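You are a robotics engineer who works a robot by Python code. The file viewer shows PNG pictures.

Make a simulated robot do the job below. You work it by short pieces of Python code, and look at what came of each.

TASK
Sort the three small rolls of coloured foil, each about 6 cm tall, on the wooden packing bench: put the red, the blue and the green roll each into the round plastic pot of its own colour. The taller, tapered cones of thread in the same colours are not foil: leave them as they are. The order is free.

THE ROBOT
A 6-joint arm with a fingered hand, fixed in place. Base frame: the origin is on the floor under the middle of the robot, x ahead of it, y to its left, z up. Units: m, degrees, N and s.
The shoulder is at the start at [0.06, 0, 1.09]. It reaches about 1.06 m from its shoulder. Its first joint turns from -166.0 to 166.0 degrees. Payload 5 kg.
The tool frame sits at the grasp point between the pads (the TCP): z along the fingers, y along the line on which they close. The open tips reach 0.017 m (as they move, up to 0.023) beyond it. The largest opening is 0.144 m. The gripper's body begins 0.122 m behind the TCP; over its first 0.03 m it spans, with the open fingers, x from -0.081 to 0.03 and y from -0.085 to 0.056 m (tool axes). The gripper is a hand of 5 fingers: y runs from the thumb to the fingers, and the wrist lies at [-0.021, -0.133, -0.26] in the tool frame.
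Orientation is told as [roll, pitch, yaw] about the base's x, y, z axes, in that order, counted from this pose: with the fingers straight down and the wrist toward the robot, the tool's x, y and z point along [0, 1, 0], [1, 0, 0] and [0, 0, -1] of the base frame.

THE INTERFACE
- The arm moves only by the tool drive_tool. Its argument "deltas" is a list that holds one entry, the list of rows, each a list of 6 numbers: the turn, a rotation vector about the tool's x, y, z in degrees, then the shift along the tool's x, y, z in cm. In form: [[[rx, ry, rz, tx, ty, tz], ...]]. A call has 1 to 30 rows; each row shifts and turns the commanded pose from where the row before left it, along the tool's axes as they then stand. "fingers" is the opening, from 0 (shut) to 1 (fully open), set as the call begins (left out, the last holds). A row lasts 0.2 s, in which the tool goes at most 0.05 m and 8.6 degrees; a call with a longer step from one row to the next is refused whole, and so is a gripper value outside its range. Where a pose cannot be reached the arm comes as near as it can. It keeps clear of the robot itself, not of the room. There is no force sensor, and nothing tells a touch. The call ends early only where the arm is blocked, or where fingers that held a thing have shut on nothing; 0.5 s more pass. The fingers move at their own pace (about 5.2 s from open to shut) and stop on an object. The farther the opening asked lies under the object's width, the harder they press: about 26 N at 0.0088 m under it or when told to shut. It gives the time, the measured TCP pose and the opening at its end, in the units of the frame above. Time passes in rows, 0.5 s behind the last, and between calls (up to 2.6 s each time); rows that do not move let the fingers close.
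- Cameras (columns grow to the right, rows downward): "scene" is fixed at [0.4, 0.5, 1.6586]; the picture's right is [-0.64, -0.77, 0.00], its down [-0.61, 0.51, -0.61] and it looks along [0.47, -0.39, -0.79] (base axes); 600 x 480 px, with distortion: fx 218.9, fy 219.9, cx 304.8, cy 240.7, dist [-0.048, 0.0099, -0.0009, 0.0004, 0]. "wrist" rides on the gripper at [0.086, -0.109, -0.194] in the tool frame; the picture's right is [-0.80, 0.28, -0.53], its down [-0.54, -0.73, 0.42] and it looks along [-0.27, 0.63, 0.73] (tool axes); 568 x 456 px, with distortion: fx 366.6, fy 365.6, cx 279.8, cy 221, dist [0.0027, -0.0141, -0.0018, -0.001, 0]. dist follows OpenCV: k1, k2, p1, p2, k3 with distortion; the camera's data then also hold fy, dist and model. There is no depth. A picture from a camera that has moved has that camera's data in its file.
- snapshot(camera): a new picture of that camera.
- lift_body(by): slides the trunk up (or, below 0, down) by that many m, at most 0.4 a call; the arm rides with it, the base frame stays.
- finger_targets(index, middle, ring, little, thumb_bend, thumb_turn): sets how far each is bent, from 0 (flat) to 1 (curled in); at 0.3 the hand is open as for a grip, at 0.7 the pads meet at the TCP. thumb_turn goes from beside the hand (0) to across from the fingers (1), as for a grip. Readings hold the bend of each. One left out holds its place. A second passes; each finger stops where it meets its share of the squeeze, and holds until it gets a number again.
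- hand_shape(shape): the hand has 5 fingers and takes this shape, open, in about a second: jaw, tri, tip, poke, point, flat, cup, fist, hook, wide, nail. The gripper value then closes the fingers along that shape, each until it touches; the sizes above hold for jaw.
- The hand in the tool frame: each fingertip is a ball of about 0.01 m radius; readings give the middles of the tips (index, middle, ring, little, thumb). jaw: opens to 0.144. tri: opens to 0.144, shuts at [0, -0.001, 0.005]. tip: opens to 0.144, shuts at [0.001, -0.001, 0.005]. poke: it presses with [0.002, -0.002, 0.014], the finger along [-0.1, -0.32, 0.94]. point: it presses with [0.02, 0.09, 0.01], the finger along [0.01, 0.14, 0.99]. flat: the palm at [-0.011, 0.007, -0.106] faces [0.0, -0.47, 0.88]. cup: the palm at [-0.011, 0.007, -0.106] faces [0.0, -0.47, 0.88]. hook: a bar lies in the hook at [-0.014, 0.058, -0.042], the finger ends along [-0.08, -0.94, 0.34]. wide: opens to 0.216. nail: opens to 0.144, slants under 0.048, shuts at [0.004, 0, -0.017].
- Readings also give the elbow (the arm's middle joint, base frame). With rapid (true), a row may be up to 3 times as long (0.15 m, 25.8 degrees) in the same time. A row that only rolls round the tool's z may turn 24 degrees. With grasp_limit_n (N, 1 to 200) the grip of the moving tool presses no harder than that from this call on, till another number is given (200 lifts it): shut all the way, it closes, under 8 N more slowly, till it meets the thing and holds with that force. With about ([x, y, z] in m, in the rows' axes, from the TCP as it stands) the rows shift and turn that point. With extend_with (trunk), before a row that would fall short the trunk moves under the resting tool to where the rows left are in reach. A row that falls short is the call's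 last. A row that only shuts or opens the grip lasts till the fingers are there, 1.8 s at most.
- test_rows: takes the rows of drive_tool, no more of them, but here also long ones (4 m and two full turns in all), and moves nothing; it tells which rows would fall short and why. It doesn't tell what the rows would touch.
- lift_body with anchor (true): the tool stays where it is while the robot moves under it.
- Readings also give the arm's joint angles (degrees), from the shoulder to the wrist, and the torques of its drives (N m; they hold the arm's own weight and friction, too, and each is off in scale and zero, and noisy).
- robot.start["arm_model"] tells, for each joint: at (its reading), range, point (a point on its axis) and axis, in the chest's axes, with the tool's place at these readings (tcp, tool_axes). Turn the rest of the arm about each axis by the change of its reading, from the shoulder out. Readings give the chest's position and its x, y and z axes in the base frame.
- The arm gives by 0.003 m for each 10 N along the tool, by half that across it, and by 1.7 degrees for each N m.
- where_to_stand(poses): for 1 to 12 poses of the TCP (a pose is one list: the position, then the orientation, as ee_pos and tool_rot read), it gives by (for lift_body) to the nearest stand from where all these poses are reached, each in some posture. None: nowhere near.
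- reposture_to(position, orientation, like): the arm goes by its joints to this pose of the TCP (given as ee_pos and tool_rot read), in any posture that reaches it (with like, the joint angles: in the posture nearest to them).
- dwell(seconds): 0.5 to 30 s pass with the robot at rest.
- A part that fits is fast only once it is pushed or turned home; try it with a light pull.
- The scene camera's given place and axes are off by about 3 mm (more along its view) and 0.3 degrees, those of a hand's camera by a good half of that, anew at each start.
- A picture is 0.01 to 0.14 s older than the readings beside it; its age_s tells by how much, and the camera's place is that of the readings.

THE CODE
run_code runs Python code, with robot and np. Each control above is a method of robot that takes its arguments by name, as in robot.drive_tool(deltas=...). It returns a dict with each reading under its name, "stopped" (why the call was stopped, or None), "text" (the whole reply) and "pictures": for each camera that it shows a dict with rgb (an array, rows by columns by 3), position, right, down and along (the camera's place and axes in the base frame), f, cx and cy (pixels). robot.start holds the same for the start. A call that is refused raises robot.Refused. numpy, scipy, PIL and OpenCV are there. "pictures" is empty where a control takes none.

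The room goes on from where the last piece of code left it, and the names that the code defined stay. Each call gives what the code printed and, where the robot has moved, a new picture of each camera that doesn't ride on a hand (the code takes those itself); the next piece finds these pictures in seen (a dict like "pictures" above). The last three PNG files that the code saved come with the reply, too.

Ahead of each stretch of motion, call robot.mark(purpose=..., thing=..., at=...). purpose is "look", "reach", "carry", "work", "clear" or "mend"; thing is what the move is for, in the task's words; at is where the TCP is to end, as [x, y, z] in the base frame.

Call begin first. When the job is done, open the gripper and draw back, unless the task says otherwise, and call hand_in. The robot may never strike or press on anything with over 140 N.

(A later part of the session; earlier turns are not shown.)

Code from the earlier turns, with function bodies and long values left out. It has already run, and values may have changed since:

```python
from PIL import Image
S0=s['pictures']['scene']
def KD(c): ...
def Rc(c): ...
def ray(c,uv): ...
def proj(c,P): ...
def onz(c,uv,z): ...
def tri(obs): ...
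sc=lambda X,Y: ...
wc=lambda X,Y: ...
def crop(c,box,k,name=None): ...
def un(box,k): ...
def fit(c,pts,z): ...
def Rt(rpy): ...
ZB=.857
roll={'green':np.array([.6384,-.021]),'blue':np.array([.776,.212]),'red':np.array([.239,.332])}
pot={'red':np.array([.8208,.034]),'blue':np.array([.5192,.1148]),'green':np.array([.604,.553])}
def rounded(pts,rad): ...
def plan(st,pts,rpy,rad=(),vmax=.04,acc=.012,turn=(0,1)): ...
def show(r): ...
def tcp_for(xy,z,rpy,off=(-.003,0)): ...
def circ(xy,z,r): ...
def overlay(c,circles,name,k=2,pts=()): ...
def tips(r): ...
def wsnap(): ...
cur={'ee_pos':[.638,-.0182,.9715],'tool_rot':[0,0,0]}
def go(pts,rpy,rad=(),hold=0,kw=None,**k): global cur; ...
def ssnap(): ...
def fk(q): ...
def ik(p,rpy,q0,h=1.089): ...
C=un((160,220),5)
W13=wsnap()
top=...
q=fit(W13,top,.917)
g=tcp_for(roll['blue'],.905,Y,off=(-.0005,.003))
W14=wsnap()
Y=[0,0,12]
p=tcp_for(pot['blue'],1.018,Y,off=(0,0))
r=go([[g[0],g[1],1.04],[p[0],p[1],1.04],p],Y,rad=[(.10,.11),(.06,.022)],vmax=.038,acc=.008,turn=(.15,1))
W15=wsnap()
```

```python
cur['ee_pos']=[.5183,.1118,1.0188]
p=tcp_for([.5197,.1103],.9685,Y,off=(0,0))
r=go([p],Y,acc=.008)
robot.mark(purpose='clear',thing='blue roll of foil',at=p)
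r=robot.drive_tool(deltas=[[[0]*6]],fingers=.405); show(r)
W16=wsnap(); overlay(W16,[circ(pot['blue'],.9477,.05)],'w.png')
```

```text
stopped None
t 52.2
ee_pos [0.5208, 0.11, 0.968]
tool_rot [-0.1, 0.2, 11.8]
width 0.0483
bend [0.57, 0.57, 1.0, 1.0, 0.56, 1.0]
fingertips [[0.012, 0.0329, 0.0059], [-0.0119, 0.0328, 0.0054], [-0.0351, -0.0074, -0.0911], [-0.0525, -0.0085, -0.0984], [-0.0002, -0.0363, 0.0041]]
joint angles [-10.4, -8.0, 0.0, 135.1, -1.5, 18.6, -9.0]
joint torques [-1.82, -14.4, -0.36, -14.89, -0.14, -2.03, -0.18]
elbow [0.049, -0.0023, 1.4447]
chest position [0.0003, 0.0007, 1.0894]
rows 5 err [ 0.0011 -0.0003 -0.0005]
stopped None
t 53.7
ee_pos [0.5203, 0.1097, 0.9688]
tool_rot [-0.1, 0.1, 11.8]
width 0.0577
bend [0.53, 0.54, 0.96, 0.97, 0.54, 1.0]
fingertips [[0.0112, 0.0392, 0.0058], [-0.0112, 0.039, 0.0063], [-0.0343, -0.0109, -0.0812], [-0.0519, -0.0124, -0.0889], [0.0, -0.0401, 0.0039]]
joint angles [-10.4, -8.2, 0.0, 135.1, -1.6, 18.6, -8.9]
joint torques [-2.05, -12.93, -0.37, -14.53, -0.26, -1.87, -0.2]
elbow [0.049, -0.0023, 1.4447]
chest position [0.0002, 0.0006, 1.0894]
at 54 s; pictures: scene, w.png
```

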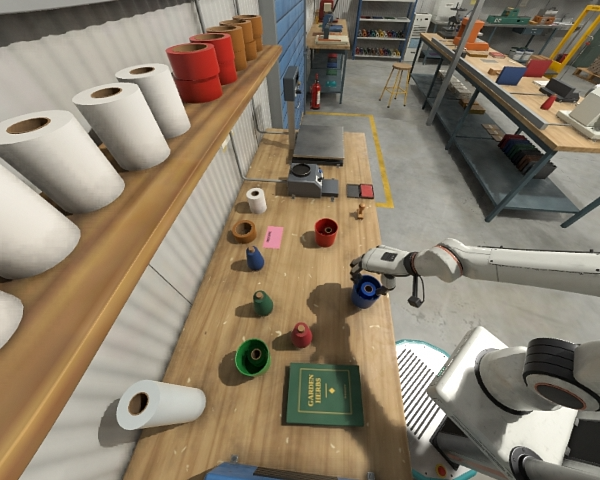

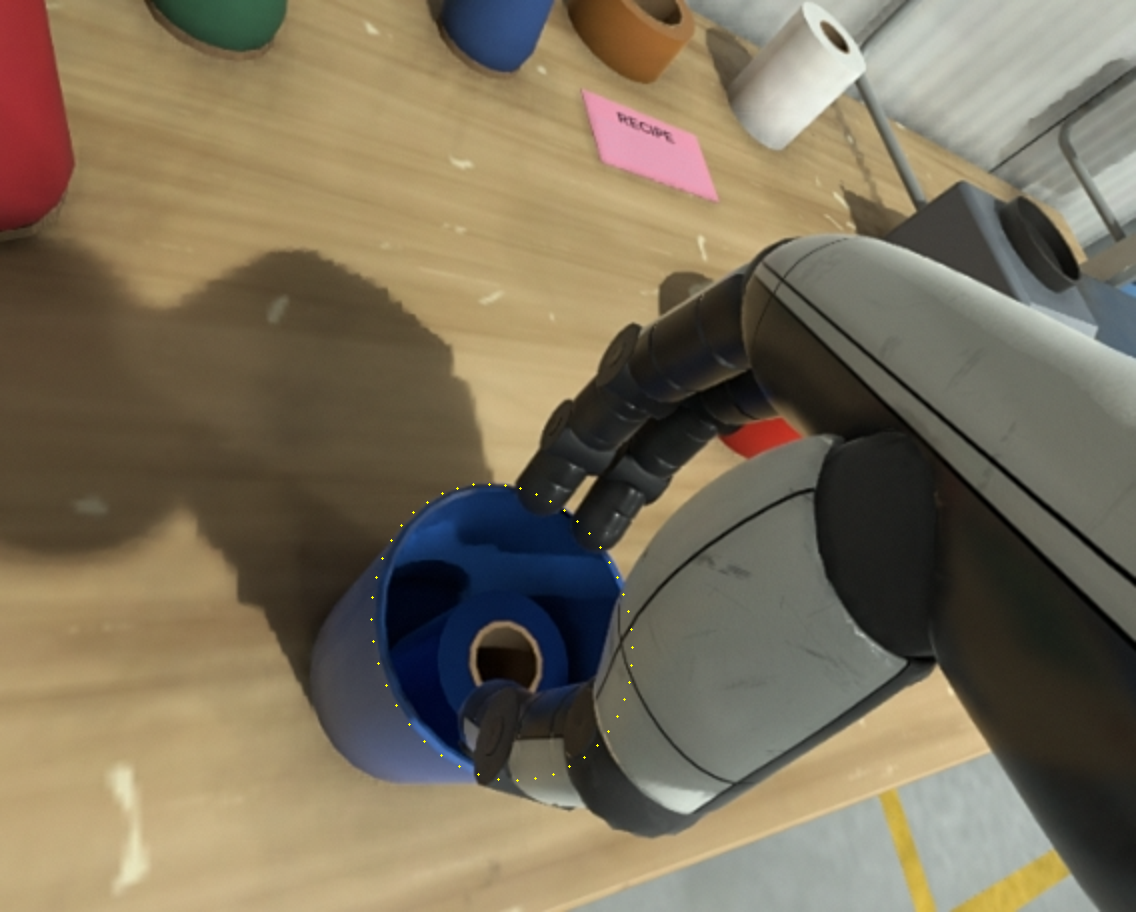

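```python
end=[.48,.06,1.15]
robot.mark(purpose='clear',thing='blue roll of foil',at=end)
r=go([[p[0],p[1],1.0]],Y,acc=.01)
r=go([end],Y,acc=.008,vmax=.025,kw=dict(fingers=1))
SE=ssnap()
a=crop(S0,(210,170,420,440),4); b=crop(SE,(210,170,420,440),4)
im=Image.new('RGB',(1680,1080)); im.paste(a,(0,0)); im.paste(b,(840,0)); im.save('a.png')
```

```text
stopped None
t 54.8
ee_pos [0.5211, 0.1095, 0.9987]
tool_rot [-0.1, 0.1, 11.8]
width 0.0579
bend [0.53, 0.54, 0.95, 0.96, 0.54, 1.0]
fingertips [[0.0112, 0.0392, 0.0058], [-0.0112, 0.039, 0.0063], [-0.0351, -0.0105, -0.0783], [-0.0506, -0.0123, -0.0879], [0.0, -0.0401, 0.0039]]
joint angles [-10.4, -10.8, 0.0, 132.9, -3.8, 24.3, -9.6]
joint torques [-1.58, -12.2, -0.34, -15.47, -0.15, -1.79, -0.25]
elbow [0.0349, -0.006, 1.4441]
chest position [0.0002, 0.0006, 1.0894]
rows 3 err [ 0.0014 -0.0008 -0.0013]
stopped None
t 57.1
ee_pos [0.4815, 0.0609, 1.1491]
tool_rot [-0.1, 0.0, 11.8]
width 0.1431
bend [0.3, 0.3, 0.95, 0.96, 0.3, 0.97]
fingertips [[0.0119, 0.0815, 0.0049], [-0.012, 0.0819, 0.0054], [-0.0351, -0.0105, -0.0783], [-0.0506, -0.0123, -0.0879], [-0.0001, -0.0834, 0.0029]]
joint angles [-2.4, -25.4, 0.0, 123.1, -6.3, 53.6, -27.3]
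joint torques [-2.58, -7.29, -0.47, -16.94, 0.05, -1.6, -0.19]
elbow [-0.056, -0.0052, 1.4258]
chest position [-0.0001, 0.0005, 1.0894]
rows 9 err [ 0.0015  0.0009 -0.0009]
at 57 s; pictures: scene, a.png
```

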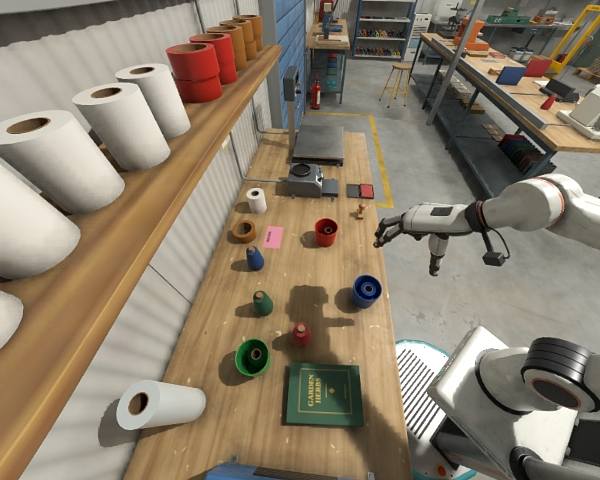

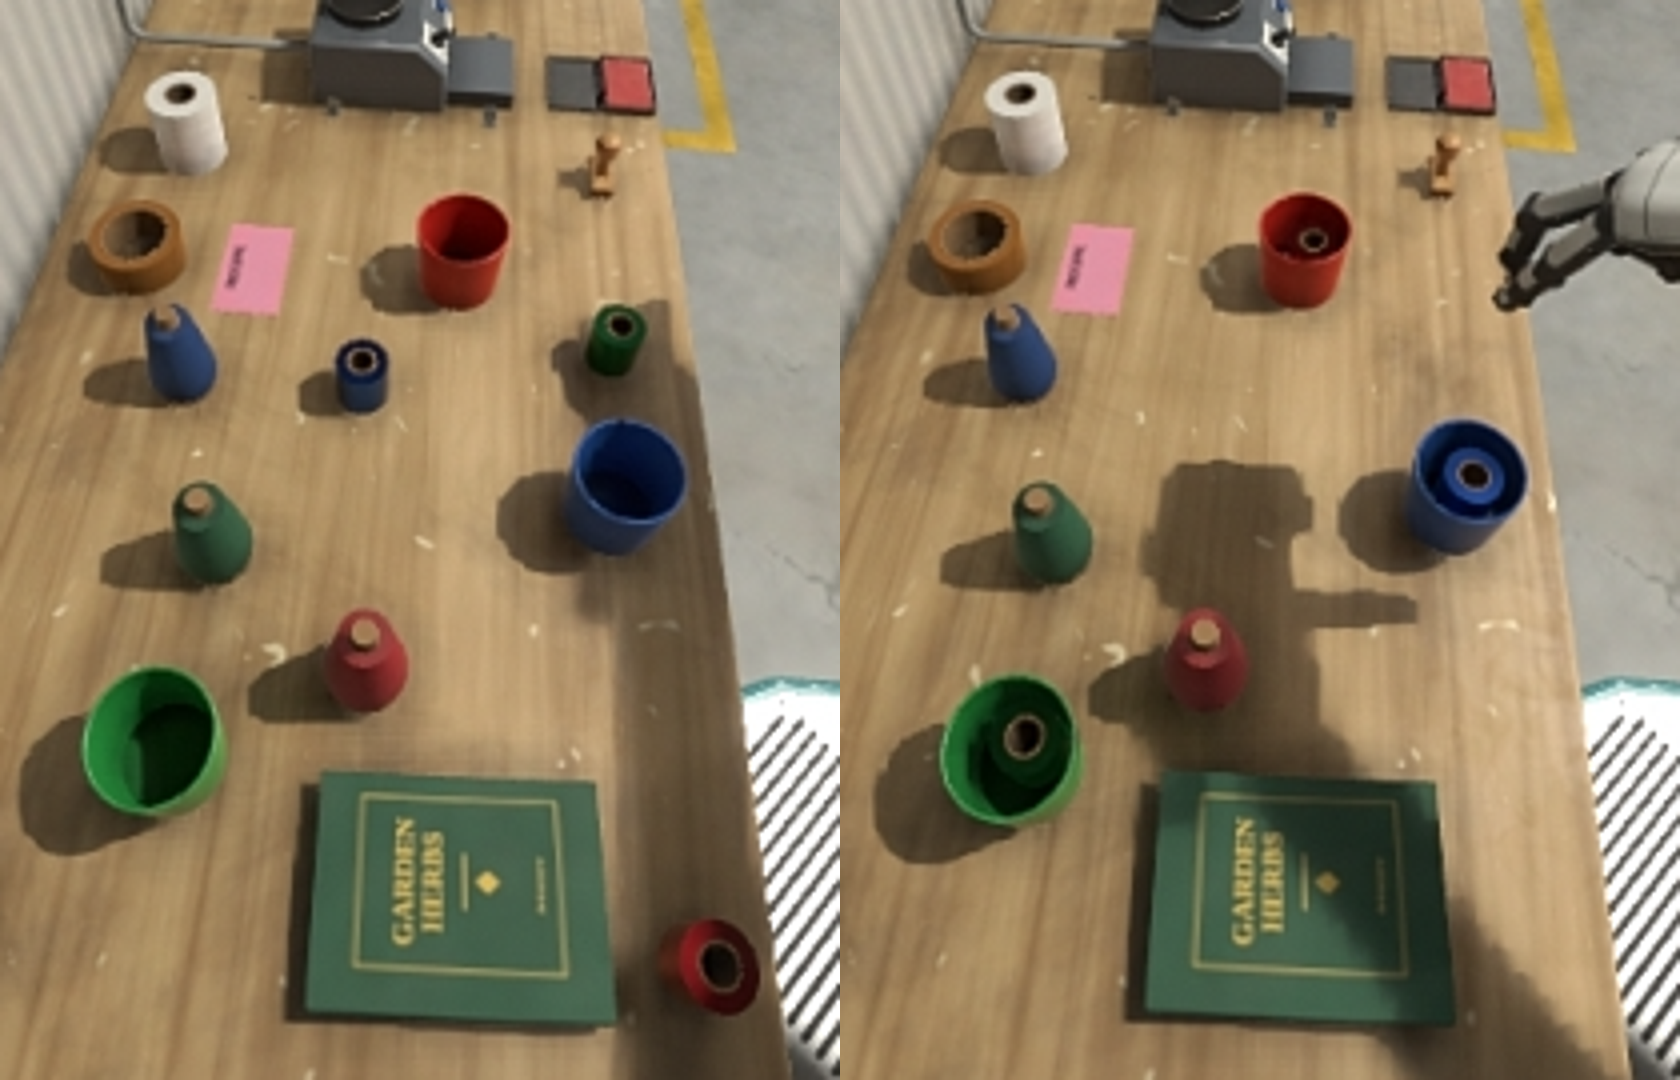

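Request:
hand_in()

```text
Handed in.
```

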